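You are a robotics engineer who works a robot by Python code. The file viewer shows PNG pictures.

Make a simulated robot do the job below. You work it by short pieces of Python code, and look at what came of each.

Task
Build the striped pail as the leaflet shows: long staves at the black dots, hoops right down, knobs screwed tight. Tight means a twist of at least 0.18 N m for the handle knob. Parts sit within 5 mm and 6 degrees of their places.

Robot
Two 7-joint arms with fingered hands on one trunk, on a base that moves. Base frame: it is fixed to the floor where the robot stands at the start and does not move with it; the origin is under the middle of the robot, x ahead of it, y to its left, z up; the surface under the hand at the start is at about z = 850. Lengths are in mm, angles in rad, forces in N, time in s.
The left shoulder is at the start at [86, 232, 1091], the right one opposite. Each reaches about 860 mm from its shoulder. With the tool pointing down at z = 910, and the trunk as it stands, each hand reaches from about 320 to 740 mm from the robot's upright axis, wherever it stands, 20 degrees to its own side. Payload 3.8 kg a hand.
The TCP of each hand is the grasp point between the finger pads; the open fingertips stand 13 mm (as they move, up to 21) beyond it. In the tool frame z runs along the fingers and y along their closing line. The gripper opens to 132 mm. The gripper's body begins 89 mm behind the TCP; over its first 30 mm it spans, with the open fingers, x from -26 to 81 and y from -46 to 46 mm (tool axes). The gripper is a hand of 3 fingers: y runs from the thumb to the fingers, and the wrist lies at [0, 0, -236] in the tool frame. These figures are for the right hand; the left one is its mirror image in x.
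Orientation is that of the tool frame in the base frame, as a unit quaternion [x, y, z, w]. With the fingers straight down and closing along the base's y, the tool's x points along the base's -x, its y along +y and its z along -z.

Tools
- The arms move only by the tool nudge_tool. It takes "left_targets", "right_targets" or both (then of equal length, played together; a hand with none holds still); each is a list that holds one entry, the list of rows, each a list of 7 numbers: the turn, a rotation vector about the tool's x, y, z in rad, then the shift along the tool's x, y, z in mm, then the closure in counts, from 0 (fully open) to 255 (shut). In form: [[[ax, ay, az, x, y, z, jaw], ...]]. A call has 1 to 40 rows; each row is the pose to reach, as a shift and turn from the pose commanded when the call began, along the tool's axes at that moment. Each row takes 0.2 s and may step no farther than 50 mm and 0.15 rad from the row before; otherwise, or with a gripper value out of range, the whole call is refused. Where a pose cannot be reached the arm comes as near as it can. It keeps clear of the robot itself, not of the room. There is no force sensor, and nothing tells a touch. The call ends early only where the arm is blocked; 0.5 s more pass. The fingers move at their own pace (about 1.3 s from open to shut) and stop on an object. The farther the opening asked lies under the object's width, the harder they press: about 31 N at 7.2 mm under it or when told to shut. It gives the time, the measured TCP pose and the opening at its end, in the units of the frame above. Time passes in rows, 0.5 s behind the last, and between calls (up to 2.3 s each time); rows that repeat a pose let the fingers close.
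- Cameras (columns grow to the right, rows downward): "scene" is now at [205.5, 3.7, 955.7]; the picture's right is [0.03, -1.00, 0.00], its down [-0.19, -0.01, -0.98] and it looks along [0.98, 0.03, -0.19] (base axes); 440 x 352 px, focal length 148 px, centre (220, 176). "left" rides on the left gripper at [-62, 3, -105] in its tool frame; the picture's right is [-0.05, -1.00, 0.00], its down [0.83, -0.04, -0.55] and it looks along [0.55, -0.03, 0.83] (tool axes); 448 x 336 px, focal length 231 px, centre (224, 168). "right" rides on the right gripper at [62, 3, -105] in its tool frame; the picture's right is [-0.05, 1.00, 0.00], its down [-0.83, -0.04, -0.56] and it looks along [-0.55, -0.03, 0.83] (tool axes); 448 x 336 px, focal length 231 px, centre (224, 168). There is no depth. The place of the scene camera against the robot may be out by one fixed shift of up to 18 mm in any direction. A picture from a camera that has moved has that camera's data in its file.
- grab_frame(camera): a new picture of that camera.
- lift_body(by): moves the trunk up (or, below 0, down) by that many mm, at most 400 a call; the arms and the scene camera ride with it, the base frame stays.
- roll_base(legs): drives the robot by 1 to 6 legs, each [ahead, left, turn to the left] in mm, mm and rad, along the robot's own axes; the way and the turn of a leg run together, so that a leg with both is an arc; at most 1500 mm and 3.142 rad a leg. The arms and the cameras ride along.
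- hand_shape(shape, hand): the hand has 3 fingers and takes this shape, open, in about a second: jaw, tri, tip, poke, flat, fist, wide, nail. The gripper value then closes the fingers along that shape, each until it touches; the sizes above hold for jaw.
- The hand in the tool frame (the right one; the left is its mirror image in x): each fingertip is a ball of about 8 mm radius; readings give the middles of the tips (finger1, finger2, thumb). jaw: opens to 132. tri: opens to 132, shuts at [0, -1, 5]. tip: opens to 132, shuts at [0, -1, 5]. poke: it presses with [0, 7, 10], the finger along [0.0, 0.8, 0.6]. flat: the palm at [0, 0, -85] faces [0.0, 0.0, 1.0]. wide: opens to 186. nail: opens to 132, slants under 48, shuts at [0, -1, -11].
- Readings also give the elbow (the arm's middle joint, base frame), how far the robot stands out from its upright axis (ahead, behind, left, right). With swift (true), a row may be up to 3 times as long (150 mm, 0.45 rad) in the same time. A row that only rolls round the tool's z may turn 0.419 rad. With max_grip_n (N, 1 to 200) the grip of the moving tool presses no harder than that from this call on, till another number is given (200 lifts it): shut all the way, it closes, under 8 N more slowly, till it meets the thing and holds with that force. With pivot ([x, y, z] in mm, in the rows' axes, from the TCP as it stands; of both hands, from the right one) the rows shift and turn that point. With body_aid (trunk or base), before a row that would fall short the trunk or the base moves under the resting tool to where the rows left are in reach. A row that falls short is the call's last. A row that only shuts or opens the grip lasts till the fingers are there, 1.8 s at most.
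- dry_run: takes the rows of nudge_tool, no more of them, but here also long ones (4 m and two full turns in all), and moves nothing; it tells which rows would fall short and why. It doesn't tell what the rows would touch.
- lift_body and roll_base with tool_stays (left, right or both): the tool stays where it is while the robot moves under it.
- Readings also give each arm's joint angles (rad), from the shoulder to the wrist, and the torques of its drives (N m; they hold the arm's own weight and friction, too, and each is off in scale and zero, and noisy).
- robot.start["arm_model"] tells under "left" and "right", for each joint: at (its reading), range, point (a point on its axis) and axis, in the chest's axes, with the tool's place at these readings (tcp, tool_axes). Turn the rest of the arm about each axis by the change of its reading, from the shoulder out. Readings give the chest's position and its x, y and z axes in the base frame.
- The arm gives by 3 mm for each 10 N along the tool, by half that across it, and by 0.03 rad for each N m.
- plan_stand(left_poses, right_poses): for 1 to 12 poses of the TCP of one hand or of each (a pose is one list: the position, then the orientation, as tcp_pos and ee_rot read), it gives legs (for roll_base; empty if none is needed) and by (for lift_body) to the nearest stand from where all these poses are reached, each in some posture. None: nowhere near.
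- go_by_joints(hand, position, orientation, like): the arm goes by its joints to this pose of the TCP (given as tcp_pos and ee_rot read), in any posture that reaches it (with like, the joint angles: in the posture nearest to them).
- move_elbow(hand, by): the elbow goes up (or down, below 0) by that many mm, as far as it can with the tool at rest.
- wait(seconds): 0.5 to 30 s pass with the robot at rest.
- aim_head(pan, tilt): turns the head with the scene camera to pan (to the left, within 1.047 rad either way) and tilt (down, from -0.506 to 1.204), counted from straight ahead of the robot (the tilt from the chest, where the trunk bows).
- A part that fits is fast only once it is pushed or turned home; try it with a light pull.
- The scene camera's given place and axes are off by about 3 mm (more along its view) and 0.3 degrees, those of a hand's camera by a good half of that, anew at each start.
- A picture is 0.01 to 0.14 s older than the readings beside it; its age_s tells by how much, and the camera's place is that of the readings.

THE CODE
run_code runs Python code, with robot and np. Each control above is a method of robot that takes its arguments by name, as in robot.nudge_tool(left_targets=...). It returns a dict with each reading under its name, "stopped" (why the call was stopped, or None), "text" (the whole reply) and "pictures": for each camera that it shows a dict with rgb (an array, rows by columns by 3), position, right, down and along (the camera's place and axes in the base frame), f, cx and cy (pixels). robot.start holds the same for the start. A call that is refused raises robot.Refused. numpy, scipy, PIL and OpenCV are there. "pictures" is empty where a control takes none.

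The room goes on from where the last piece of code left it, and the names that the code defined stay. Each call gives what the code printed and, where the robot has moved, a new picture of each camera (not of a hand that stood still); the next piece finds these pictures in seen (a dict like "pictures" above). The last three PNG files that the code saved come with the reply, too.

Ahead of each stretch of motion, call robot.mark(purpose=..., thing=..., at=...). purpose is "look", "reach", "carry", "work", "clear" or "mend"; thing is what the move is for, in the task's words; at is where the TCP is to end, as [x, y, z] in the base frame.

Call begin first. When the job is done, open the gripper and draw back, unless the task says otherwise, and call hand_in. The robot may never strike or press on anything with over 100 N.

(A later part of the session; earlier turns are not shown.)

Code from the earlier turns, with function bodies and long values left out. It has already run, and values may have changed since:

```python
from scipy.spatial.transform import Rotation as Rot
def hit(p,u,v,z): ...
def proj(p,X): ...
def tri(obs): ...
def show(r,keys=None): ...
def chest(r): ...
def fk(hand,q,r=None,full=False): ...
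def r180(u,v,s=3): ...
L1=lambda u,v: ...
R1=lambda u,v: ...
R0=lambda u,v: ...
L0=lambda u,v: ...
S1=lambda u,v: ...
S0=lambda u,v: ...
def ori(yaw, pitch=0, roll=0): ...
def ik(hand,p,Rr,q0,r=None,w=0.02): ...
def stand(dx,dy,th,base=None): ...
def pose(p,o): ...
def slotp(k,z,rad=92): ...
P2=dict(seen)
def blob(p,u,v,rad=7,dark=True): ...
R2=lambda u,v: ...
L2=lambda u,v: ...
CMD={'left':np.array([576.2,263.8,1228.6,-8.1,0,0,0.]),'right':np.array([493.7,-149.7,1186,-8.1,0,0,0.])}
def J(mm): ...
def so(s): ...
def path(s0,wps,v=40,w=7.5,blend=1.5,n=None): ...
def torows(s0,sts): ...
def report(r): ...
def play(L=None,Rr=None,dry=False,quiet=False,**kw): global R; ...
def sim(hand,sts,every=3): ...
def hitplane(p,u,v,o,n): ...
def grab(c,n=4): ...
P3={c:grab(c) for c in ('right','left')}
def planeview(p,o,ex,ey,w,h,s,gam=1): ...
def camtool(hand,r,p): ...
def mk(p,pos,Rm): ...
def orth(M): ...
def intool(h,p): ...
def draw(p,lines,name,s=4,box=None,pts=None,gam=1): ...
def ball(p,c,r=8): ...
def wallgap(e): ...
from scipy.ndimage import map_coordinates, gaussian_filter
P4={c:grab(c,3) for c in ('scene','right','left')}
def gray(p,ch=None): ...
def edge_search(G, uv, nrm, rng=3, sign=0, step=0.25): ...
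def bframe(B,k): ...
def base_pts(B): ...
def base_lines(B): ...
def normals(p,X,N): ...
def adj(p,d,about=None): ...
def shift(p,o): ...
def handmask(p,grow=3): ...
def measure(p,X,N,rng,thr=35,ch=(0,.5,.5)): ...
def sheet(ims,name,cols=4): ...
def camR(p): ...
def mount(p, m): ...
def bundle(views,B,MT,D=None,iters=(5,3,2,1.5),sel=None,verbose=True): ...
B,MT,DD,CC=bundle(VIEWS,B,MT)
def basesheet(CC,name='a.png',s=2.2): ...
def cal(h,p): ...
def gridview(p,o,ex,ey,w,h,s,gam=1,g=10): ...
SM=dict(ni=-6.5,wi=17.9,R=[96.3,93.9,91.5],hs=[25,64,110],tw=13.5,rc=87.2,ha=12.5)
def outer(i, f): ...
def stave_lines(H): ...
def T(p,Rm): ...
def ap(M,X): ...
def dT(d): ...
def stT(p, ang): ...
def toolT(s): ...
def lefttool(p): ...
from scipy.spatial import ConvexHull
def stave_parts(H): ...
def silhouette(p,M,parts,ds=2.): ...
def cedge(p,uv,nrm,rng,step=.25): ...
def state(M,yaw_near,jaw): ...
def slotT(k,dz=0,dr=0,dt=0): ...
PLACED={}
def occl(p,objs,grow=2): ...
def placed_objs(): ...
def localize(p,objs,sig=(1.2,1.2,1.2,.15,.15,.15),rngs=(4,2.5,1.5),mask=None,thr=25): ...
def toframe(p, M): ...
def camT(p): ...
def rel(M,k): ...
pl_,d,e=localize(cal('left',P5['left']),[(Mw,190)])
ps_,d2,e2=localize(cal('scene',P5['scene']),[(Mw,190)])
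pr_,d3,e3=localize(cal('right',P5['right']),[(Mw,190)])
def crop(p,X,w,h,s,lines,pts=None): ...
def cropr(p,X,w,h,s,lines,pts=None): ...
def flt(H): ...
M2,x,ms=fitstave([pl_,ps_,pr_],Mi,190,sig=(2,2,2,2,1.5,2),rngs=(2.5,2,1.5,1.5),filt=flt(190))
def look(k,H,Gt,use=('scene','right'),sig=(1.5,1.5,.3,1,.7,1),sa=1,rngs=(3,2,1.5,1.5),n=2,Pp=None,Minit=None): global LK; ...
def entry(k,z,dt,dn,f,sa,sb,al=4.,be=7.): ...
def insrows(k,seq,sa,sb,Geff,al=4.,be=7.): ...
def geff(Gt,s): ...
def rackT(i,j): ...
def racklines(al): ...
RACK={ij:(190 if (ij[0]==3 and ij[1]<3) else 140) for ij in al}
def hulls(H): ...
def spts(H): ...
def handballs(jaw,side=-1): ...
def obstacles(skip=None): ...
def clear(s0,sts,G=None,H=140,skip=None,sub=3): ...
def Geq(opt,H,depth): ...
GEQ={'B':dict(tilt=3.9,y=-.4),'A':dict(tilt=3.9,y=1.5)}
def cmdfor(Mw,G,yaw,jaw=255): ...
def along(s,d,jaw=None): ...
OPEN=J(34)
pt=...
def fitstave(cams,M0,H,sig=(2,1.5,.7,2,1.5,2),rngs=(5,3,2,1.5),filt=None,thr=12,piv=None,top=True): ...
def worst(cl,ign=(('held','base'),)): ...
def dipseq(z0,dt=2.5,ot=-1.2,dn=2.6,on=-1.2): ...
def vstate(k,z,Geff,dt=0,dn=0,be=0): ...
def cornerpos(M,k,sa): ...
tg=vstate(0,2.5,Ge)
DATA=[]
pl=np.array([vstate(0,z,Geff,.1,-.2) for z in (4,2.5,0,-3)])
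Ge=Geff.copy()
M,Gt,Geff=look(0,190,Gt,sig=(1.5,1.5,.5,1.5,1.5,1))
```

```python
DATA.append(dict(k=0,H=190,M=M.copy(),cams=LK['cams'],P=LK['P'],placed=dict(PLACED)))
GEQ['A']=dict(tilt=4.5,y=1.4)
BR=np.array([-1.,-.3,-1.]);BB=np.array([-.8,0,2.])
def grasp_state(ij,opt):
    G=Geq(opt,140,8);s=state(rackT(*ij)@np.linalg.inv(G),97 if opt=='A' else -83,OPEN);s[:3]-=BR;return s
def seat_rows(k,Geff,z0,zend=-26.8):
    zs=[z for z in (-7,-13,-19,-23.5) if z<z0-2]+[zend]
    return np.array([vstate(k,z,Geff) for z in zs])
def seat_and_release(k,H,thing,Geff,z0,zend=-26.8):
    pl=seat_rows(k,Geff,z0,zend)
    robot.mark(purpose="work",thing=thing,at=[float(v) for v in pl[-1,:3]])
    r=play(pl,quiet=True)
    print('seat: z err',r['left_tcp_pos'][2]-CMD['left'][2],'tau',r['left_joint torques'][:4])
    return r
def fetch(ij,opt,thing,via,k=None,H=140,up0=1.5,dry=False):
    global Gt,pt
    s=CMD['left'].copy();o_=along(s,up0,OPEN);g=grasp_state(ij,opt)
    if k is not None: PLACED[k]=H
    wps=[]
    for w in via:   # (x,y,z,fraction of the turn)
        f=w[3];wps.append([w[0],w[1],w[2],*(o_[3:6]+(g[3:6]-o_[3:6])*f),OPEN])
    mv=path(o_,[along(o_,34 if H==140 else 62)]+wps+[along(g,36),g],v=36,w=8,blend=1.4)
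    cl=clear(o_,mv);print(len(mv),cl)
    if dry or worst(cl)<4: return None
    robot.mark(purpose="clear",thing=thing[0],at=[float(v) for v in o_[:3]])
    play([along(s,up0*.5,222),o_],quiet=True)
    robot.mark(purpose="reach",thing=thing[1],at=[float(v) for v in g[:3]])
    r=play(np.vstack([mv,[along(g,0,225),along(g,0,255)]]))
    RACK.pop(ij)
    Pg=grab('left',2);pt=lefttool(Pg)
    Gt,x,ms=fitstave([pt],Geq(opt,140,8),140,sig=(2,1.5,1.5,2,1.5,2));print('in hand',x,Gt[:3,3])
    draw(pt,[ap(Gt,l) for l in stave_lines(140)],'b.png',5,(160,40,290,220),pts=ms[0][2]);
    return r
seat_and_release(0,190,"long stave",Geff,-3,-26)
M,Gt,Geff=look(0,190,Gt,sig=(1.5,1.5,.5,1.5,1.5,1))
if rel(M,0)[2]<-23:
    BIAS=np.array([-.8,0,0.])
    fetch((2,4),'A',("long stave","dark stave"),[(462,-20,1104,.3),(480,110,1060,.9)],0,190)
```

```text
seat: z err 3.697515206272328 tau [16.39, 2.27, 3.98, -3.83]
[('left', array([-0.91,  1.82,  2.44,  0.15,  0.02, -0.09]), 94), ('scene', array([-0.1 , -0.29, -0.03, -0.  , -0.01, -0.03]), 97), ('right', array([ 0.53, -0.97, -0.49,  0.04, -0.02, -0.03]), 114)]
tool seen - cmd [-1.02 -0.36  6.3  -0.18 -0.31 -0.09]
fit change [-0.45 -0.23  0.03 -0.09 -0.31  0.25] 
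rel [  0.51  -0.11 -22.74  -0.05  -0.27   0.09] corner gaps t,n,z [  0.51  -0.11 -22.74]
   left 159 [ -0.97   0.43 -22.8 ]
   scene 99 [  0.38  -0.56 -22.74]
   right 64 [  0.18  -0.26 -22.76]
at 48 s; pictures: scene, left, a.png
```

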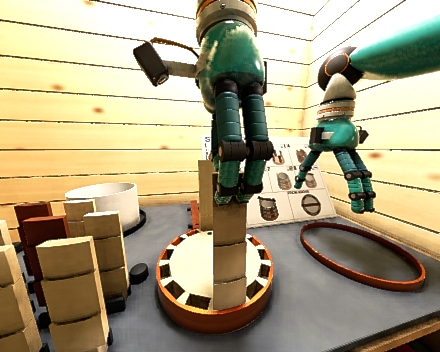

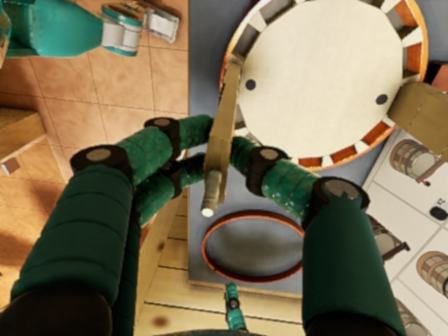

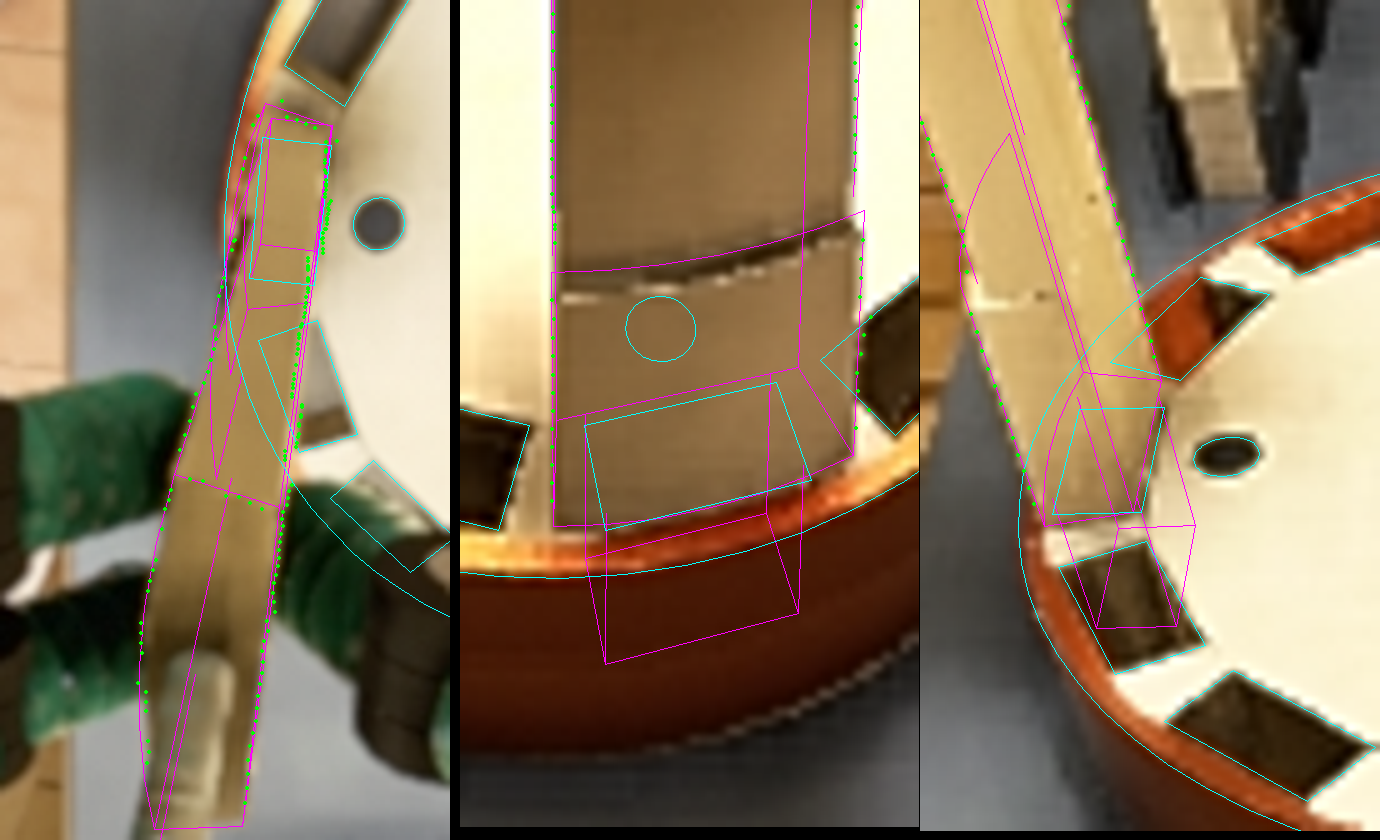

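```python
SM['hs']=[24.3,62,109]
HU={140:hulls(140),190:hulls(190)};SP={140:spts(140),190:spts(190)}
def placed_objs(): return [(slotT(k,-24),h) for k,h in PLACED.items()]
BIAS=np.array([-.8,0,0.])
fetch((2,4),'A',("long stave","dark stave"),[(458,-30,1104,.3),(480,110,1056,.9)],0,190,up0=3);
```

```text
11 {('hand', 'slot0'): (6.8, 3.3), ('hand', 'rack24'): (9.9, 9.3), ('hand', 'rack14'): (6.7, 10.7), ('hand', 'rack34'): (2.9, 10.3)}
at 48 s; pictures: none, as the robot has not moved
```

```python
p3=lefttool(P3['left']);p4=lefttool(P4['left']);p2=lefttool(P2['left'])
for nm,p,pts in (('open50',p3,[((354,367),-21),((165,483),-24),((918,467),-9),((1133,595),-12)]),('shut',p4,[((160*3,122*3),-21),((97*3,156*3),-24),((271*3,152*3),-9),((338*3,188*3),-12)]),('open132',p2,[((163,374),-21),((82,496),-24),((1122,476),-9),((1168,603),-12)])):
    print(nm,[hitplane(p,u/3,v/3,np.array([x,0,0.]),np.array([1.,0,0])).round(0) for (u,v),x in pts])
hb=handballs(J(50));draw(p3,[ball(p3,b[:3],b[3]) for b in hb[:15]],'a.png',3)
ps=LK['cams'][1];A=LK['Tw'];hb=handballs(255)
draw(ps,[ball(ps,ap(A,b[:3]),b[3]) for b in hb],'b.png',4,(110,0,320,230));
```

```text
open50 [array([-21.,  44., -14.]), array([-24.,  48., -49.]), array([ -9., -39., -14.]), array([-12., -53., -46.])]
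shut [array([-21.,  27., -11.]), array([-24.,  38., -46.]), array([ -9., -23., -12.]), array([-12., -41., -41.])]
open132 [array([-21.,  67., -19.]), array([-24.,  53., -52.]), array([ -9., -71., -14.]), array([-12., -56., -47.])]
at 48 s; pictures: a.png, b.png
```

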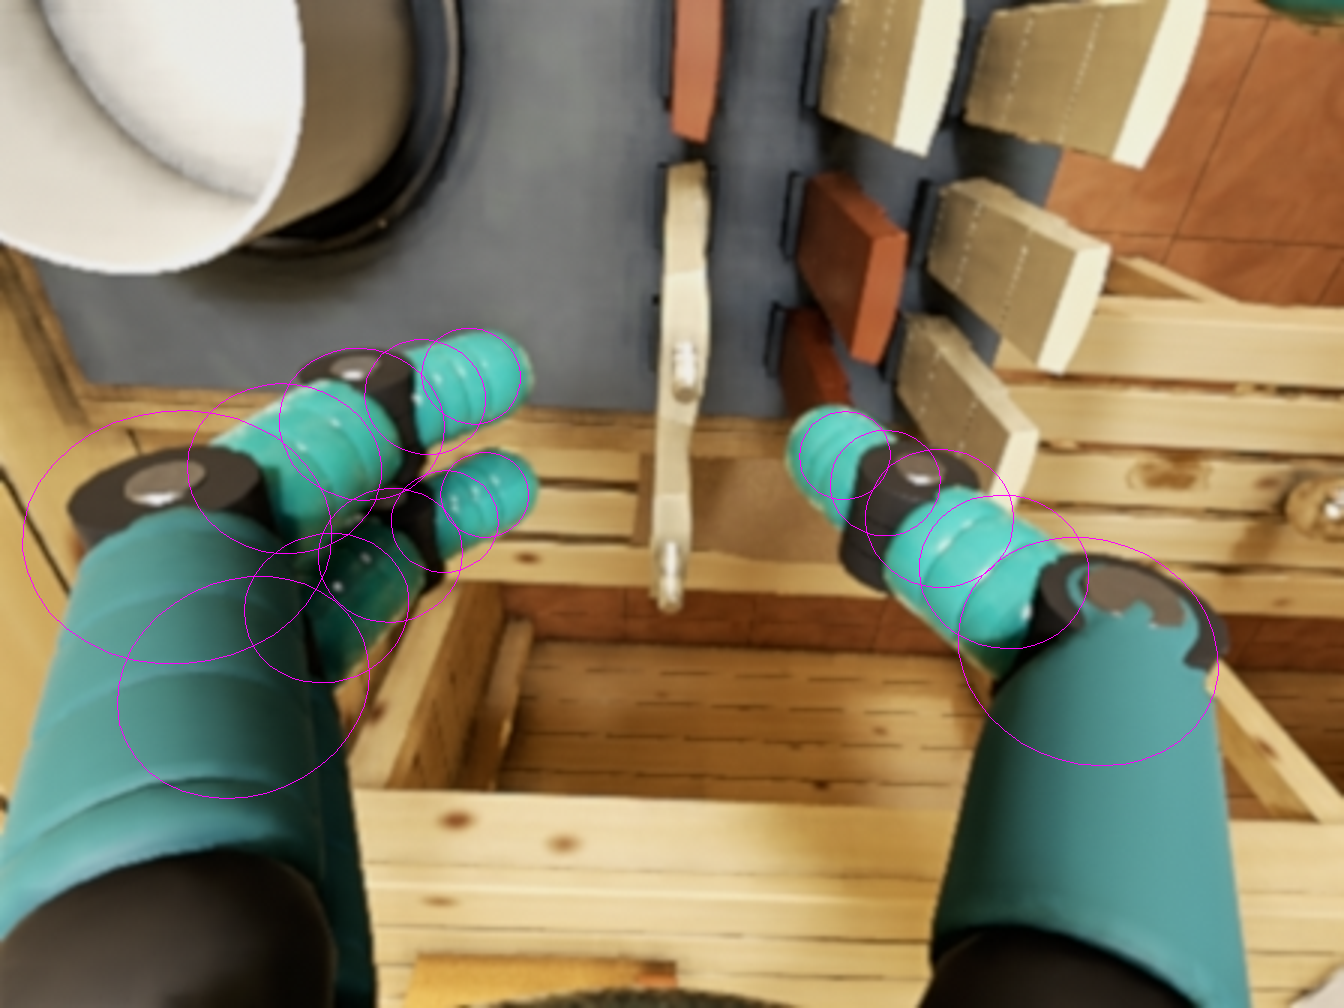

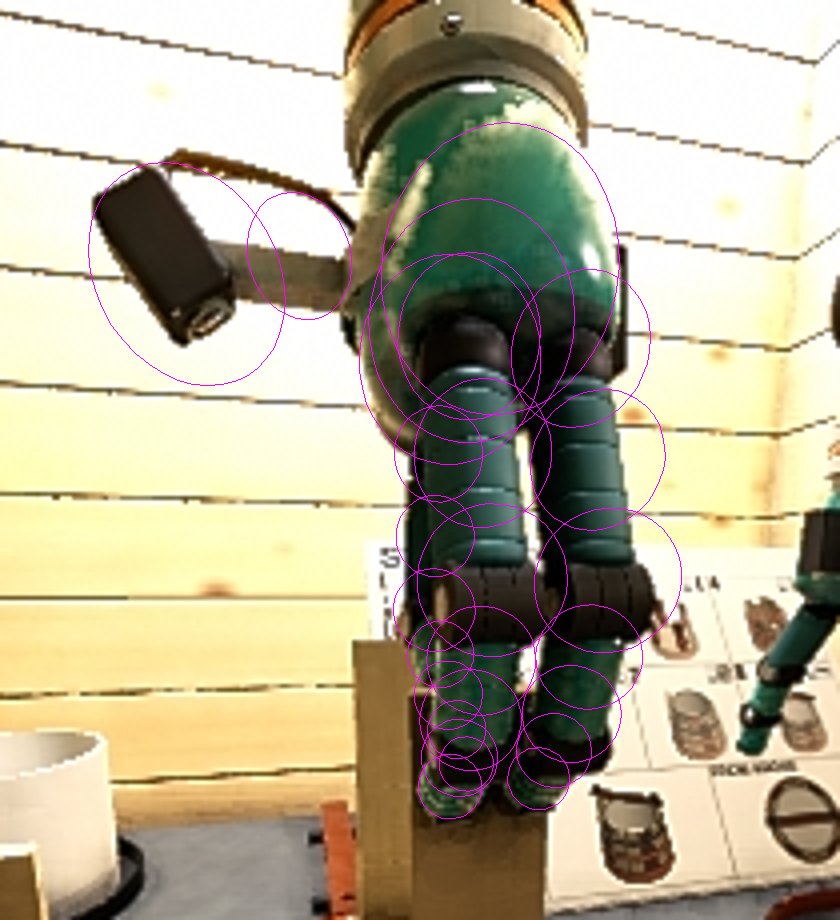

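```python
def handballs(jaw,side=-1):
    o=max(132*(1-jaw/255),9)/2+8;e=o-13;Bs=[];em=min(e,25)
    for y,z,r_,x in((o,5,8,12),(19+e*.9,-4,8.5,12),(25+e*.8,-12,9.5,13),(32+e*.4+em*.27,-28,9.5,14),(39.5+em*.55,-45,11,15),(37+em*.25,-66,10,16),(35,-90,12,16)):
        Bs+=[(x,y,z,r_),(-x,y,z,r_),(0,-y,z,r_)]
    Bs+=[(0,y,-114,27) for y in(-20,0,20)]+[(side*66,3,-113,14),(side*74,3,-128,13),(side*42,0,-118,8)]
    return np.array(Bs,float)
OPEN=J(31)
fetch((2,4),'A',("long stave","dark stave"),[(456,-34,1106,.3),(480,110,1056,.9)],0,190,up0=3);
```

```text
11 {('hand', 'slot0'): (7.7, 3.3), ('hand', 'rack24'): (9.2, 9.3), ('hand', 'rack34'): (8.2, 11.0), ('hand', 'rack14'): (13.5, 11.0)}
left cmd [486.55 145.66 993.87  96.57  -0.     4.5  255.  ] err [-2.15 -1.06 -0.87] rot(deg) [-0.13 -0.2   0.09] open 13.1 elbow [368.9, 409.7, 1292.3]
    q [1.792, 1.307, -1.597, 2.039, -1.278, 1.354, 1.295] tau [17.5, 2.28, 6.63, -3.85, 0.09, 0.02, 0.0]
right cmd [ 578. -305.  990.   97.    0.    0.    0.] err [-0.1  0.  -0.3] rot(deg) [ 0.25 -0.07  0.06] open 131.9 elbow [321.0, -457.1, 1217.8]
    q [1.576, 0.939, -1.26, 1.381, 1.648, -1.58, -2.634] tau [13.22, 3.69, 7.05, 0.61, 0.16, -0.02, -0.07]
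t 53.3 stopped None
in hand [-1.28  0.83 -1.32 -0.86 -0.25 -1.04] [  0.75  -9.72 132.83]
at 53 s; pictures: scene, left, b.png
```

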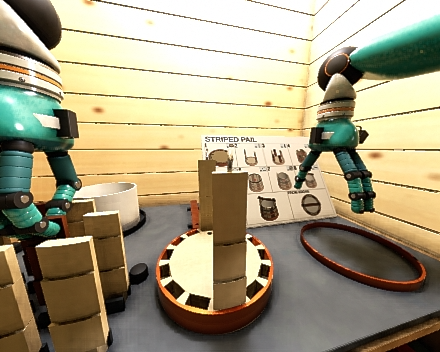

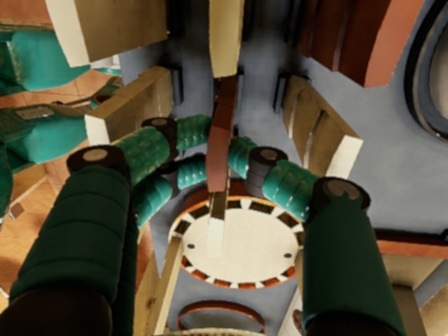

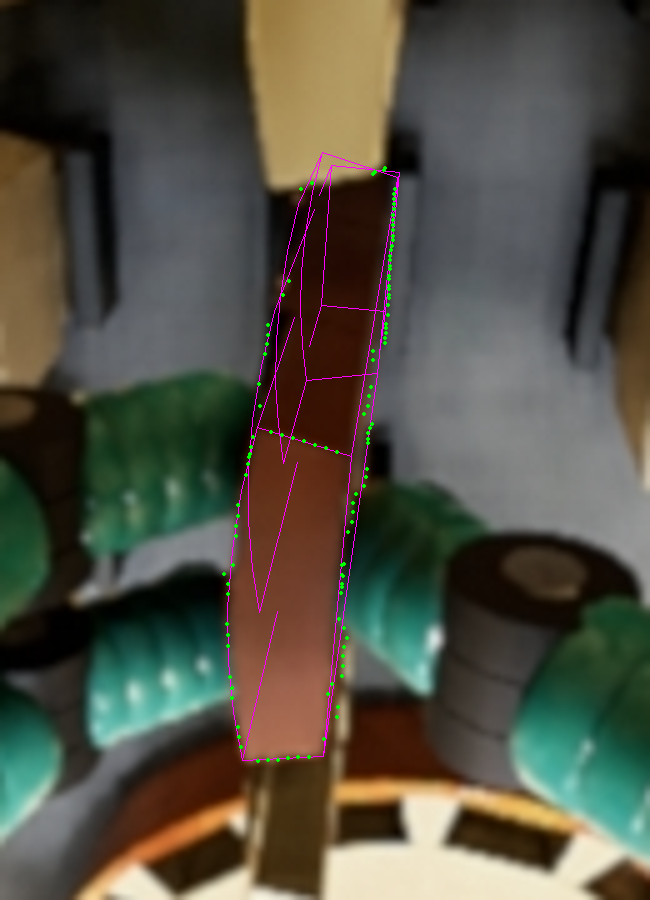

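```python
def carry(k,thing,via,yaw,lift=150,appr=((0,0,30),),dry=False,hz=5,G=None,tol=6,look_=True):
    global M,Gt,Geff,BIAS
    G=Gt if G is None else G
    s=CMD['left'].copy();BIAS=BB
    hov=cmdfor(slotT(k,hz),G,yaw);c,n,t=bframe(B,k)
    wps=[along(s,lift)]
    for w in via: wps.append([w[0],w[1],w[2],*(s[3:6]+(hov[3:6]-s[3:6])*w[3]),255])
    for dr,dt_,dz in appr: wps.append(hov+np.r_[dr*n+dt_*t+[0,0,dz],0,0,0,0])
    mv=np.vstack([[along(s,8)],path(along(s,8),wps+[hov],v=40,w=8,blend=1.5)])
    cl=clear(s,mv,G,140);print(len(mv),cl)
    ign=[('held','base')]+[('held','slot%d'%((k+d)%14)) for d in(-1,1)]
    if dry or worst(cl,ign)<tol: return mv
    robot.mark(purpose="carry",thing=thing,at=[float(v) for v in hov[:3]])
    play(mv)
    if look_: M,Gt,Geff=look(k,140,G,sig=(1.5,1.5,1.5,1.5,1,1.5),rngs=(4,3,2,1.5))
Gn=Geq('A',140,8)@T([0,0,125],np.eye(3))@dT(np.array([-1.2,.3,0,0,0,-.5]))@T([0,0,-125],np.eye(3))
carry(2,"dark stave",[(505,40,1146,.25),(520,-60,1085,.65)],148,lift=152,G=Gn,appr=((-14,0,22),));
```

```text
15 {('hand', 'rack23'): (14.5, 1.3), ('hand', 'rack25'): (14.6, 1.3), ('hand', 'rack34'): (10.8, 0.0), ('held', 'rack25'): (9.3, 5.7), ('hand', 'slot0'): (15.0, 12.7), ('held', 'base'): (5.0, 15.0)}
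left cmd [ 490.77 -136.17 1027.83  148.5     0.      4.5   255.  ] err [-1.57 -1.13  0.27] rot(deg) [-0.32 -0.22  0.16] open 13.2 elbow [430.0, 164.4, 1324.6]
    q [2.07, 0.543, -1.653, 1.504, -1.077, 1.251, 2.429] tau [21.87, 5.07, 6.39, -5.06, -0.04, -0.18, 0.02]
right cmd [ 578. -305.  990.   97.    0.    0.    0.] err [ 0.   0.1 -0.3] rot(deg) [ 0.25 -0.07  0.06] open 131.9 elbow [325.2, -460.9, 1220.1]
    q [1.58, 0.941, -1.258, 1.384, 1.648, -1.581, -2.632] tau [12.9, 4.15, 7.49, 0.8, 0.25, -0.02, -0.11]
t 56.7 stopped None
[('left', array([-1.5 ,  2.07,  2.44,  0.18,  0.05, -0.09]), 65), ('scene', array([-0.18, -0.21, -0.05,  0.02, -0.01, -0.06]), 70), ('right', array([ 0.35, -0.78, -0.43,  0.01, -0.01, -0.03]), 88)]
tool seen - cmd [-1.01 -0.27  2.32 -0.09 -0.29  0.23]
fit change [-0.84  0.75 -2.96 -0.5   0.28 -2.59] 
rel [-2.11  0.55  2.41 -0.28  0.57 -2.68] corner gaps t,n,z [-2.11  0.55  2.41]
   left 153 [-0.46  0.96  2.31]
   scene 54 [-2.57 -1.4   2.44]
   right 91 [-1.72 -0.12  2.44]
at 57 s; pictures: scene, left, a.png
```

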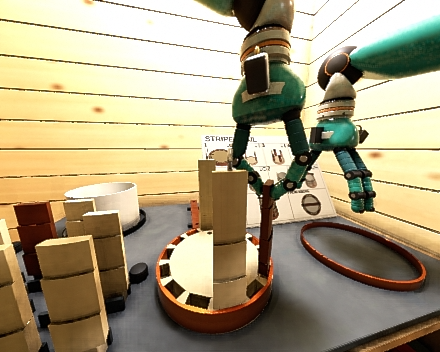

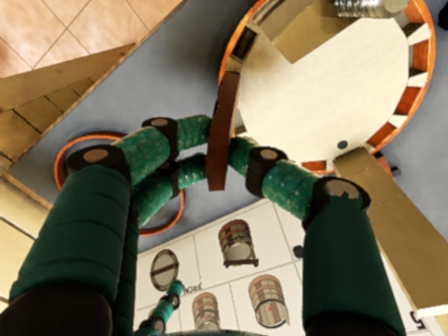

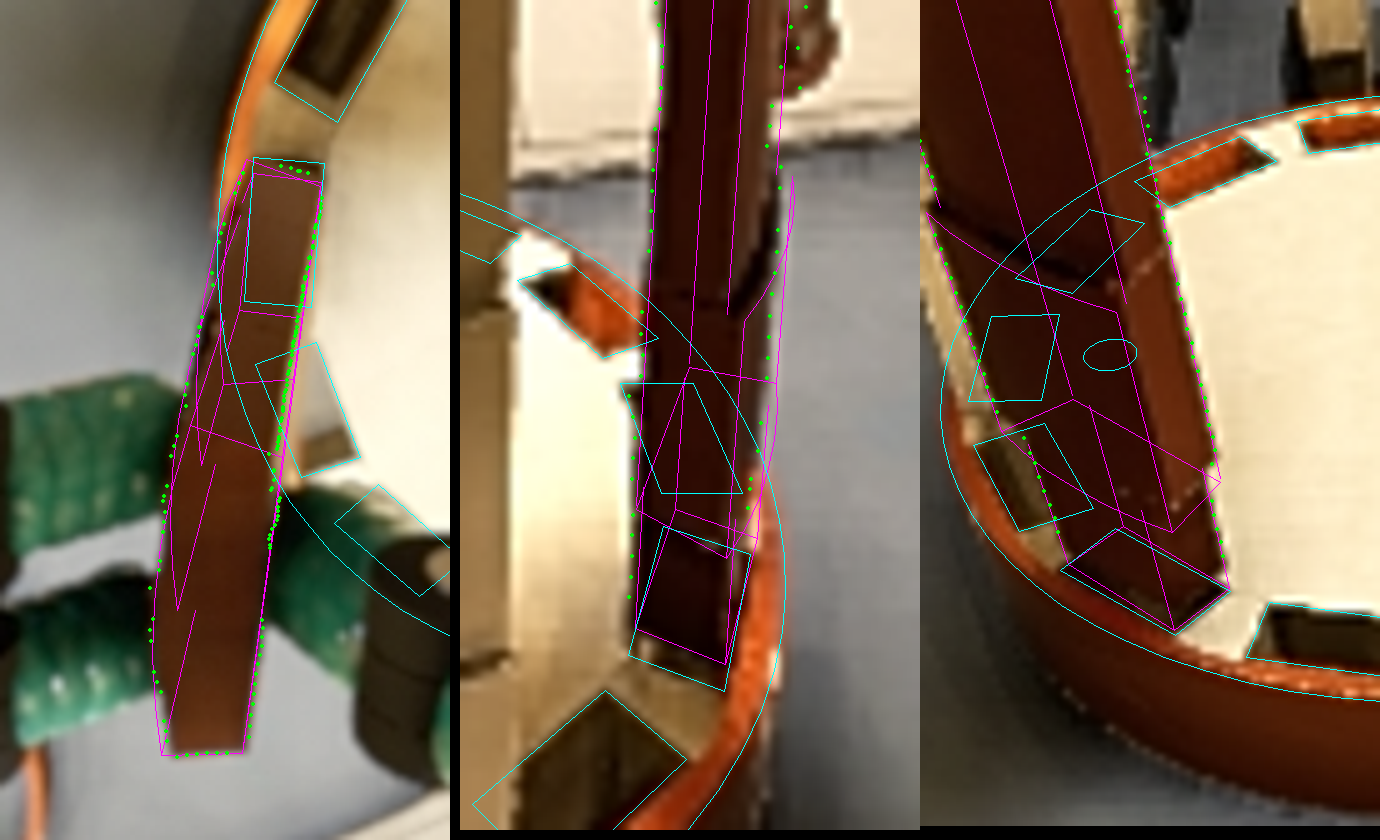

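```python
DATA.append(dict(k=2,H=140,M=M.copy(),cams=LK['cams'],P=LK['P'],placed=dict(PLACED)))
c0,c1,c2=LK['cams']
L=[ap(M,l) for l in stave_lines(140)];BL=[(l,(0,255,255)) for l in base_lines(B)]
sheet([draw(c0,[],None,8,(195,55,255,200),gam=.5),draw(c0,L+BL,None,8,(195,55,255,200),gam=.5)],'a.png')
sheet([draw(c1,[],None,10,(245,170,290,290),gam=.5),draw(c1,L+BL,None,10,(245,170,290,290),gam=.5)],'b.png')
uv=proj(c2,M[:3,3]);bx=(uv[0]-25,uv[1]-15,uv[0]+45,uv[1]+105)
sheet([draw(c2,[],None,9,bx,gam=.5).rotate(180),draw(c2,L+BL,None,9,bx,gam=.5).rotate(180)],'c.png')
```

```text
at 57 s; pictures: a.png, b.png, c.png
```

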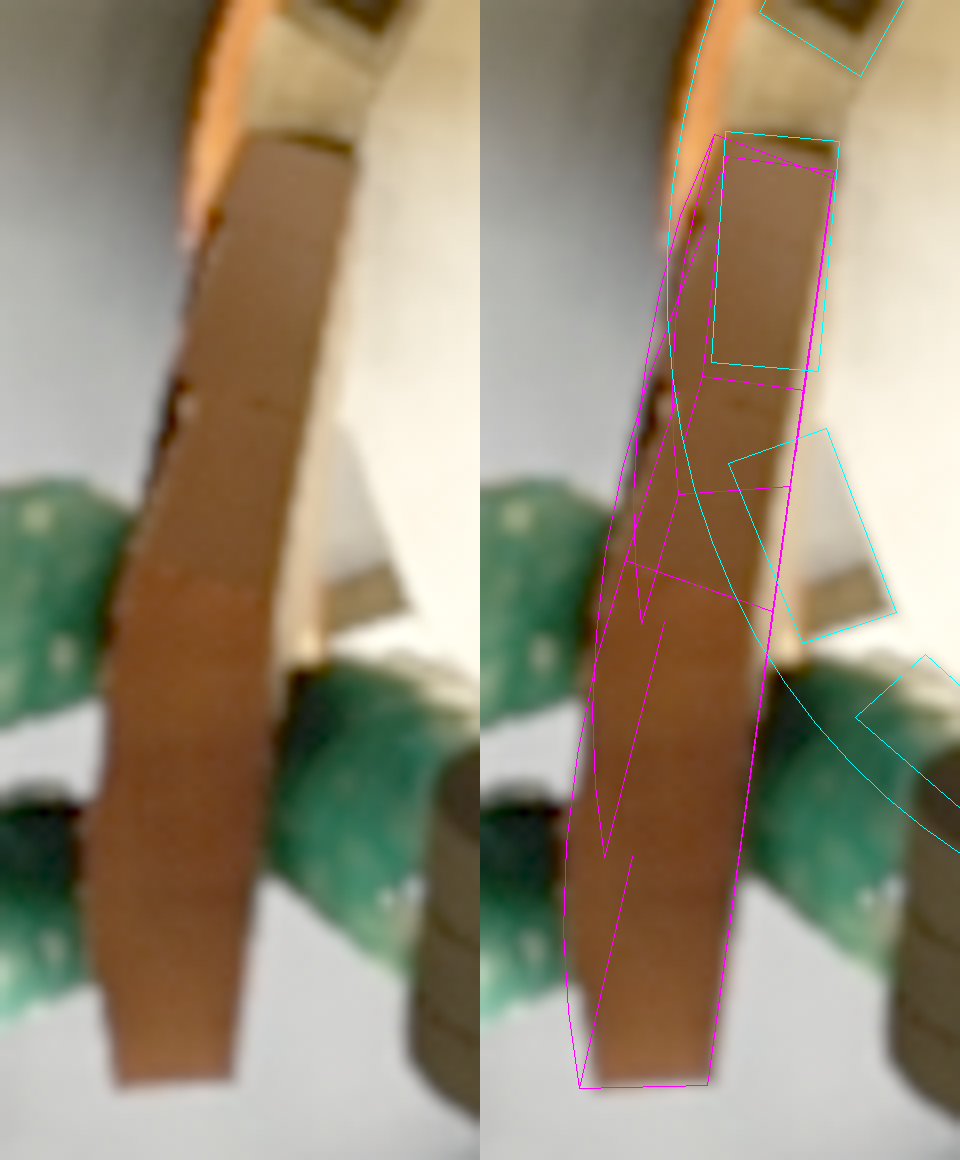

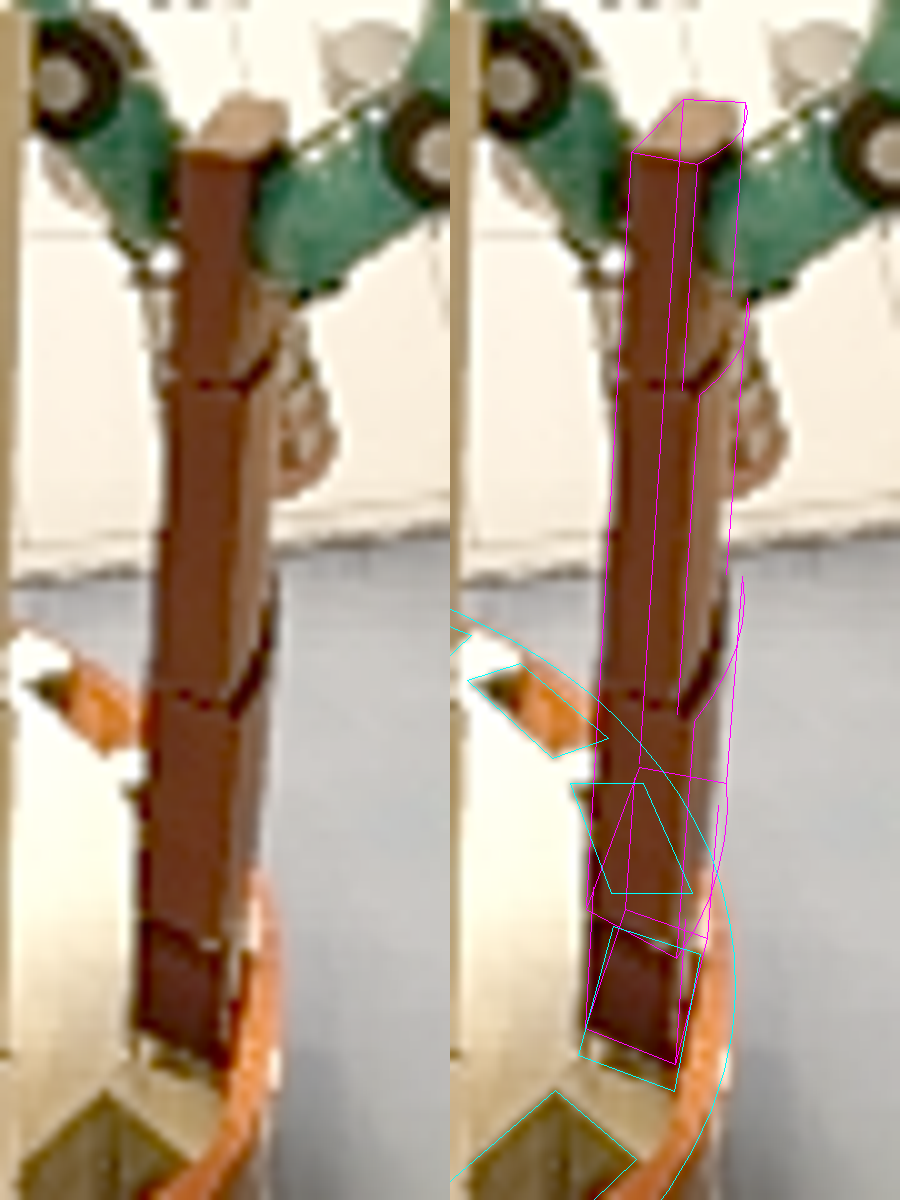

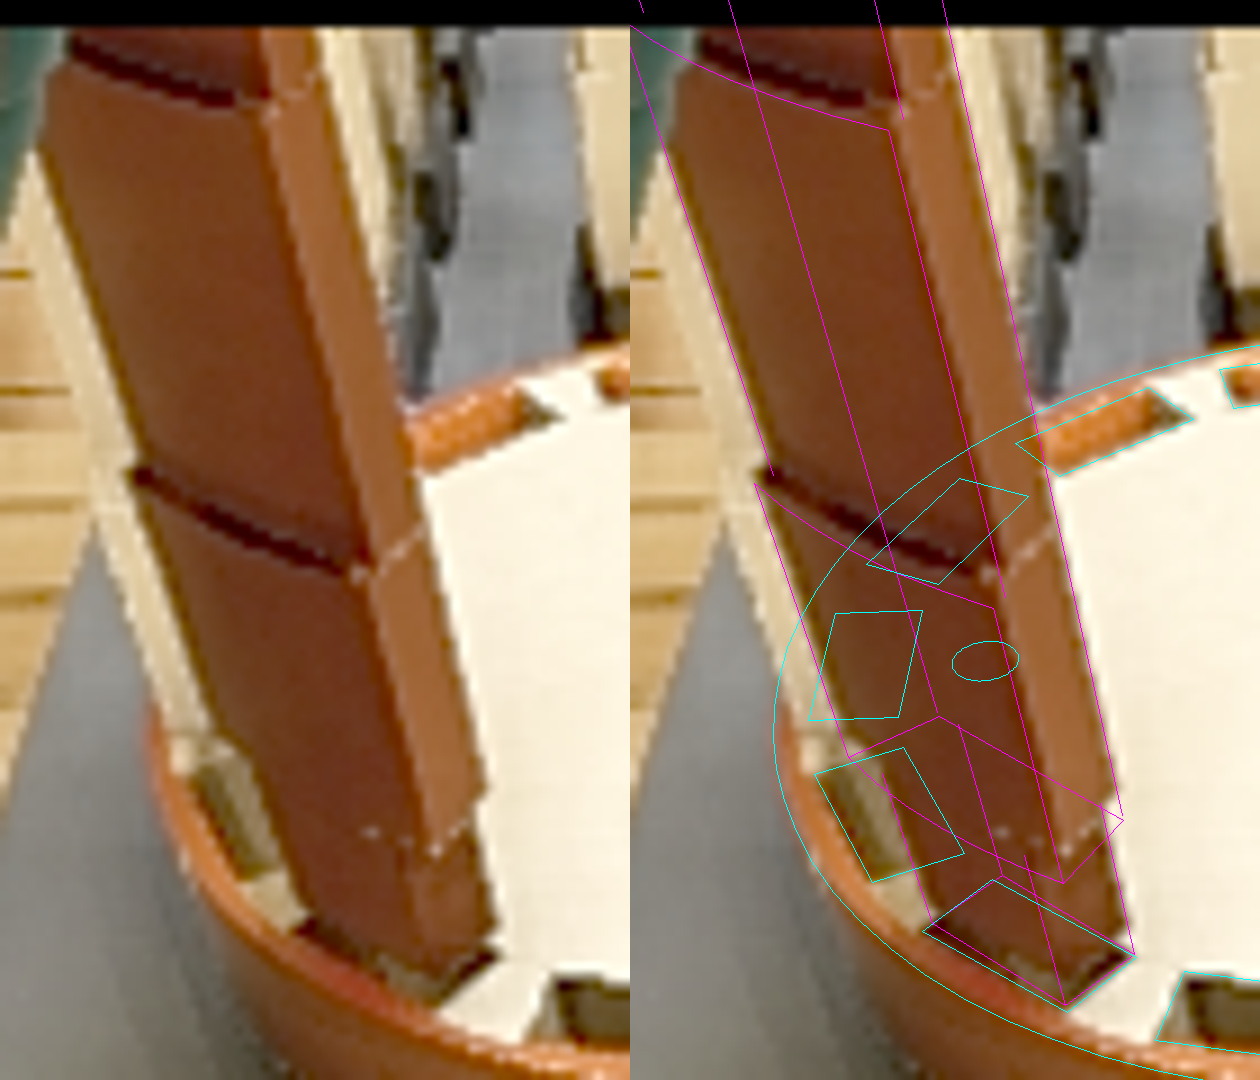

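```python
from scipy.optimize import minimize
SH0=dict(ni=-6.7,wi=17.9,R0=96.3,R1=93.9,R2=91.5,ha=12.5,tw=13.7,nt=6.7,h0=24.3,dH=0.)
SHK=list(SH0);SH=dict(SH0)
def verts(sh,H):
    H=H+sh['dH'];hs=[sh['h0'],62,109,H];V=[]
    for i in range(3):
        Rr=sh['R%d'%i];a=np.radians(sh['ha'])*np.linspace(1,-1,7)
        sec=[(-sh['wi'],sh['ni']),(sh['wi'],sh['ni'])]+list(zip(Rr*np.sin(a),Rr*np.cos(a)-87.2))
        V+=[(*x,h) for h in hs[i:i+2] for x in sec]
    sec=[(-sh['tw'],sh['ni']),(sh['tw'],sh['ni']),(sh['tw'],sh['nt']),(-sh['tw'],sh['nt'])]
    V+=[(*x,h) for h in(0,hs[0]) for x in sec]
    return np.array(V)
PARTS=[np.arange(18)+18*i for i in range(3)]+[np.arange(54,62)]
def edges(V,cp):
    E=[]
    for i in range(3):
        o=18*i
        for j in(0,1,2,8): E.append((o+j,o+9+j))
        for j in range(3,8):   # smooth outline of the round face
            def ff(a,b): d=V[o+b,:2]-V[o+a,:2];return np.array([d[1],-d[0]])@(cp[:2]-V[o+a,:2])>0
            if ff(j-1,j)!=ff(j,j+1): E.append((o+j,o+9+j))
    E+=[(j,(j+1)%9) for j in range(1,9)]+[(45+j,45+(j+1)%9) for j in range(9)]
    E+=[(54+j,54+(j+1)%4) for j in range(4)]+[(54+j,58+j) for j in range(4)]
    return E
def blocked(X,cp,EQ,eps=.15):
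    d=cp-X;bl=np.zeros(len(X),bool)
    for E in EQ:
        a=X@E[:,:3].T+E[:,3]+eps;b=d@E[:,:3].T
        with np.errstate(divide='ignore',invalid='ignore'): t=-a/b
        lo=np.where(b<0,t,-np.inf).max(1).clip(0);hi=np.where(b>0,t,np.inf).min(1).clip(None,1)
        bl|=(lo<hi)&~((b==0)&(a>0)).any(1)
    return bl
def peaks(p,uv,nrm,rng,gam=.6):
    A=(np.clip(np.asarray(p['rgb'],float),0,255)/255)**gam*255
    t=np.arange(-rng-1,rng+1+1e-9,.25);tan=np.stack([-nrm[:,1],nrm[:,0]],1);prof=np.zeros((len(uv),len(t),3))
    for o in(-1,0,1):
        X=uv[:,None]+t[None,:,None]*nrm[:,None]+o*tan[:,None]
        for c in range(3): prof[...,c]+=map_coordinates(A[...,c],[X[...,1]-.5,X[...,0]-.5],order=3,mode='nearest')/3
    g=np.linalg.norm(prof[:,4:]-prof[:,:-4],axis=2)/1.73;tt=t[2:-2]
    m=np.zeros((len(uv),4));a=np.zeros((len(uv),4))
    for i in range(len(uv)):
        j=np.where((g[i,1:-1]>g[i,:-2])&(g[i,1:-1]>=g[i,2:]))[0]+1;j=j[np.argsort(-g[i,j])][:4]
        for q,jj in enumerate(j):
            y0,y1,y2=g[i,jj-1:jj+2];m[i,q]=tt[jj]+.25*.5*(y0-y2)/(y0-2*y1+y2);a[i,q]=y1
    a=a**2/(a**2+8.**2)*(a/(a.max(1,keepdims=True)+1e-6))**.7
    return m,a
def samples(p,M,H,sh,others,Tw=None,jaw=255):
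    V=verts(sh,H);Mi=np.linalg.inv(M);cp=ap(Mi,p['position']);uvV=proj(p,ap(M,V));rows=[]
    for ei,(a,b) in enumerate(edges(V,cp)):
        d=uvV[b]-uvV[a];L=np.linalg.norm(d)
        if L<2.5: continue
        n=max(int(L/1.5),1);d/=L;short=np.linalg.norm(V[a]-V[b])<16 and V[a,2]==V[b,2]
        for s in (np.arange(n)+.5)/n:
            if L>8 and min(s,1-s)*L<1.3: continue
            rows.append((a,b,s,-d[1],d[0],ei,(2.5 if short else 1.)*min(1,(25/L)**.5)))
    Rr=np.array(rows);a,b,s=Rr[:,0].astype(int),Rr[:,1].astype(int),Rr[:,2:3];X=V[a]*(1-s)+V[b]*s;W=ap(M,X)
    vis=~blocked(X,cp,[ConvexHull(V[P]).equations for P in PARTS]+(HU[190][4:] if H>150 else []))
    for Mo,h in others:
        Mo=np.linalg.inv(Mo);vis&=~blocked(ap(Mo,W),ap(Mo,p['position']),HU[h],-2.)
    uv=proj(p,W);Hh,Ww=np.asarray(p['rgb']).shape[:2]
    vis&=(W[:,2]>B['z']+.3)&(uv[:,0]>3)&(uv[:,0]<Ww-3)&(uv[:,1]>3)&(uv[:,1]<Hh-3)
    if np.linalg.norm(cp[:2])>80: vis&=X[:,2]<H-26
    elif H>150: vis&=~((X[:,2]>H-1)&(X[:,0]*np.sign(cp[0])<-10))
    Rr,uv=Rr[vis],uv[vis]
    if len(Rr)==0: return None
    dd=np.linalg.norm(uv[:,None]-uv[None],axis=2);par=np.abs(Rr[:,3:5]@Rr[:,3:5].T)>.9;oth=Rr[:,5][:,None]!=Rr[:,5][None]
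    near=((dd<2.3)&par&oth).any(1)
    return dict(a=Rr[:,0].astype(int),b=Rr[:,1].astype(int),s=Rr[:,2:3],n=Rr[:,3:5],uv=uv,w=Rr[:,6]*np.where(near,.3,1))
def lin(p,Mf,H,sh,sm,shape=False):
    def u(x,sh): V=verts(sh,H);return (proj(p,ap(Mf(x),V[sm['a']]*(1-sm['s'])+V[sm['b']]*sm['s']))*sm['n']).sum(1)
    u0=u(np.zeros(6),sh);Jm=[(u(np.eye(6)[i]*.1,sh)-u0)/.1 for i in range(6)]
    if shape: Jm+=[(u(np.zeros(6),dict(sh,**{k:sh[k]+.1}))-u0)/.1 for k in SHK]
    return np.array(Jm).T
def nll(x,Jm,m,a,w,sg):
    r_=(Jm@x)[:,None]-m;e=a*np.exp(-.5*(r_/sg)**2);l=.08+e.sum(1)
    return -(w*np.log(l)).sum(),Jm.T@(w*(e*r_).sum(1)/sg**2/l)
def fit2(cams,M0,H,others,sig=(1.5,1.5,1.2,1.5,1,1.2),cw=None,starts=25,its=3,sh=None,x0=None):
    sh=sh or SH;Pv=T([0,0,H-15.],np.eye(3));Pi=np.linalg.inv(Pv);sig=np.array(sig,float);xt=np.zeros(6) if x0 is None else x0.copy();rs=np.random.RandomState(0)
    for it in range(its):
        Mf=lambda x:M0@Pv@dT(xt+x)@Pi;Js=[];ms=[];as_=[];ws=[];S_=[]
        for ci,p in enumerate(cams):
            sm=samples(p,Mf(np.zeros(6)),H,sh,others);S_.append(sm)
            if sm is None: continue
            m,a=peaks(p,sm['uv'],sm['n'],5 if it==0 else 2.5);sm['m'],sm['A']=m,a
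            Js.append(lin(p,Mf,H,sh,sm));ms.append(m);as_.append(a);ws.append(sm['w']*.4*(cw[ci] if cw else 1))
        if not Js: return Mf(np.zeros(6)),xt,S_,np.diag(sig**2)
        Jm,m,a,w=np.vstack(Js),np.vstack(ms),np.vstack(as_),np.concatenate(ws)
        def f(x,sg): v,g=nll(x,Jm,m,a,w,sg);return v+.5*(((xt+x)/sig)**2).sum(),g+(xt+x)/sig**2
        best=None
        for s_ in range(starts if it==0 else 1):
            x=rs.randn(6)*sig*.7*(s_>0)
            if it==0: x=minimize(f,x,args=(1.1,),jac=True,method='L-BFGS-B').x
            o=minimize(f,x,args=(.6,),jac=True,method='L-BFGS-B')
            if best is None or o.fun<best.fun: best=o
        Hs=np.array([(f(best.x+np.eye(6)[i]*.02,.6)[1]-f(best.x-np.eye(6)[i]*.02,.6)[1])/.04 for i in range(6)])
        xt=xt+best.x
    return M0@Pv@dT(xt)@Pi,xt,S_,np.linalg.inv((Hs+Hs.T)/2)
def wire(M,H,p,sh=None,others=()):
    sm=samples(p,M,H,sh or SH,others)
    return [] if sm is None else sm['uv']
def showfit(cams,M,H,others,name='a.png',gam=.55):
    ims=[];BL=[(l,(0,255,255)) for l in base_lines(B)]
    for p in cams:
        pts=wire(M,H,p,others=others);own=np.linalg.norm(ap(np.linalg.inv(M),p['position'])[:2])<80
        if own: ims.append(draw(p,BL,None,6.5,(190,48,260,200),pts=pts,gam=gam));continue
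        uv=proj(p,M[:3,3]);w=max(int(36*p['f']/np.linalg.norm(M[:3,3]-p['position'])),17);s=235/w;hh=988/s
        if p['f']<200: ims.append(draw(p,BL,None,s,(uv[0]-w,uv[1]-hh*.8,uv[0]+w,uv[1]+hh*.2),pts=pts,gam=gam))
        else: ims.append(draw(p,BL,None,s,(uv[0]-w,uv[1]-hh*.2,uv[0]+w,uv[1]+hh*.8),pts=pts,gam=gam).rotate(180))
    sheet(ims,name)
import time;t0=time.time()
Mn=LK['Tw']@Gn
M,x,S_,C=fit2(LK['cams'],Mn,140,placed_objs());print(x,rel(M,2),np.sqrt(np.diag(C)),time.time()-t0)
for i in range(3): print(i,rel(fit2([LK['cams'][i]],Mn,140,placed_objs())[0],2))
showfit(LK['cams'],M,140,placed_objs())
```

```text
[ 0.19  0.48 -1.9  -1.25 -0.15  0.13] [-0.12 -1.36  3.47 -1.01  0.14  0.04] [0.17 0.08 0.25 0.08 0.15 0.24] 0.4604356288909912
0 [-0.33 -1.22  2.83 -0.96  0.07  0.38]
1 [ 0.98 -0.93  4.85 -0.36 -0.3   0.88]
2 [-0.85 -0.8   4.58 -0.29  0.72 -1.26]
at 57 s; pictures: a.png
```

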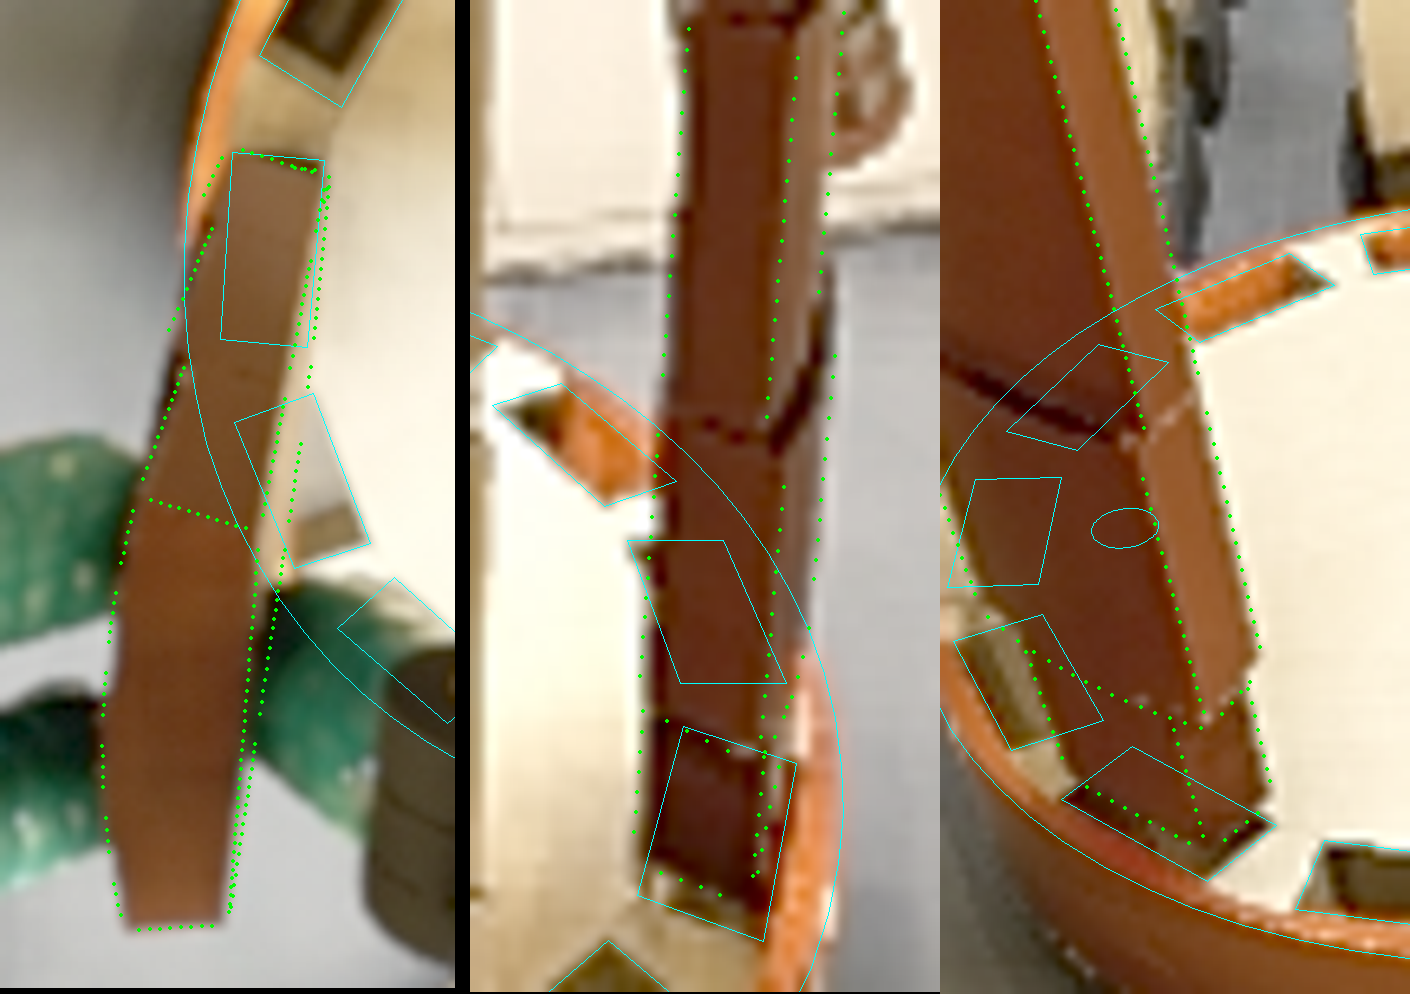

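```python
DATA[2]['M']=M.copy()
DATA.append(dict(k=7,H=190,M=M2.copy(),cams=[pl_,ps_,pr_],placed={}))
def oth(d): return [(slotT(k,-24),h) for k,h in d['placed'].items()]
def refine_shape(DATA,its=3):
    global SH
    for d in DATA: d['M']=fit2(d['cams'],d['M'],d['H'],oth(d))[0]
    for it in range(its):
        n=len(DATA);ns=len(SHK);Js=[];ms=[];as_=[];ws=[]
        for di,d in enumerate(DATA):
            Pv=T([0,0,d['H']-15.],np.eye(3));Mf=lambda x:d['M']@Pv@dT(x)@np.linalg.inv(Pv)
            for p in d['cams']:
                sm=samples(p,d['M'],d['H'],SH,oth(d))
                if sm is None: continue
                m,a=peaks(p,sm['uv'],sm['n'],2.5);Jl=lin(p,Mf,d['H'],SH,sm,True)
                Jf=np.zeros((len(Jl),6*n+ns));Jf[:,6*di:6*di+6]=Jl[:,:6];Jf[:,6*n:]=Jl[:,6:]
                Js.append(Jf);ms.append(m);as_.append(a);ws.append(sm['w']*.4)
        Jm,m,a,w=np.vstack(Js),np.vstack(ms),np.vstack(as_),np.concatenate(ws)
        sig=np.r_[np.tile([2,2,2,2,2,2],n),[.01,.7,1,1,1,.4,.5,.5,1,1.5]];x0=np.r_[np.zeros(6*n),[SH[k]-SH0[k] for k in SHK]]
        def f(x): v,g=nll(x,Jm,m,a,w,.7);return v+.5*(((x+x0)/sig)**2).sum(),g+(x+x0)/sig**2
        x=minimize(f,np.zeros(len(sig)),jac=True,method='BFGS').x
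        for di,d in enumerate(DATA):
            Pv=T([0,0,d['H']-15.],np.eye(3));d['M']=d['M']@Pv@dT(x[6*di:6*di+6])@np.linalg.inv(Pv)
        SH={k:SH[k]+x[6*n+i] for i,k in enumerate(SHK)}
    print({k:round(float(v),2) for k,v in SH.items()})
    for d in DATA:
        print(d['k'],rel(d['M'],d['k']),[rel(fit2([c],d['M'],d['H'],oth(d),sig=(.5,.5,.3,1,1,.5),starts=1)[0],d['k'])[:3] for c in d['cams']])
refine_shape(DATA)
```

```text
{'ni': -6.7, 'wi': 17.83, 'R0': 96.2, 'R1': 93.57, 'R2': 91.31, 'ha': 12.25, 'tw': 13.55, 'nt': 7.26, 'h0': 24.89, 'dH': 0.92}
0 [ 0.31 -1.88  3.63 -0.79  0.12  0.19] [array([ 0.23, -1.89,  3.71]), array([ 0.24, -1.7 ,  3.69]), array([-0.09, -2.14,  3.68])]
0 [-0.35 -0.46 -4.28  0.03 -0.24  0.52] [array([-0.48, -0.28, -4.26]), array([-0.52, -0.36, -4.26]), array([-1.14, -0.85, -4.25])]
2 [-0.19 -1.48  3.08 -1.08  0.3   0.29] [array([ 0.89, -1.25,  3.03]), array([-0.73, -1.31,  3.09]), array([ 0.69, -2.24,  3.05])]
7 [ 0.25  7.05 12.13  2.21 -0.19 -0.73] [array([ 0.26,  7.06, 12.07]), array([ 0.72,  7.16, 12.14]), array([ 0.38,  6.94, 12.18])]
at 57 s; pictures: none, as the robot has not moved
```

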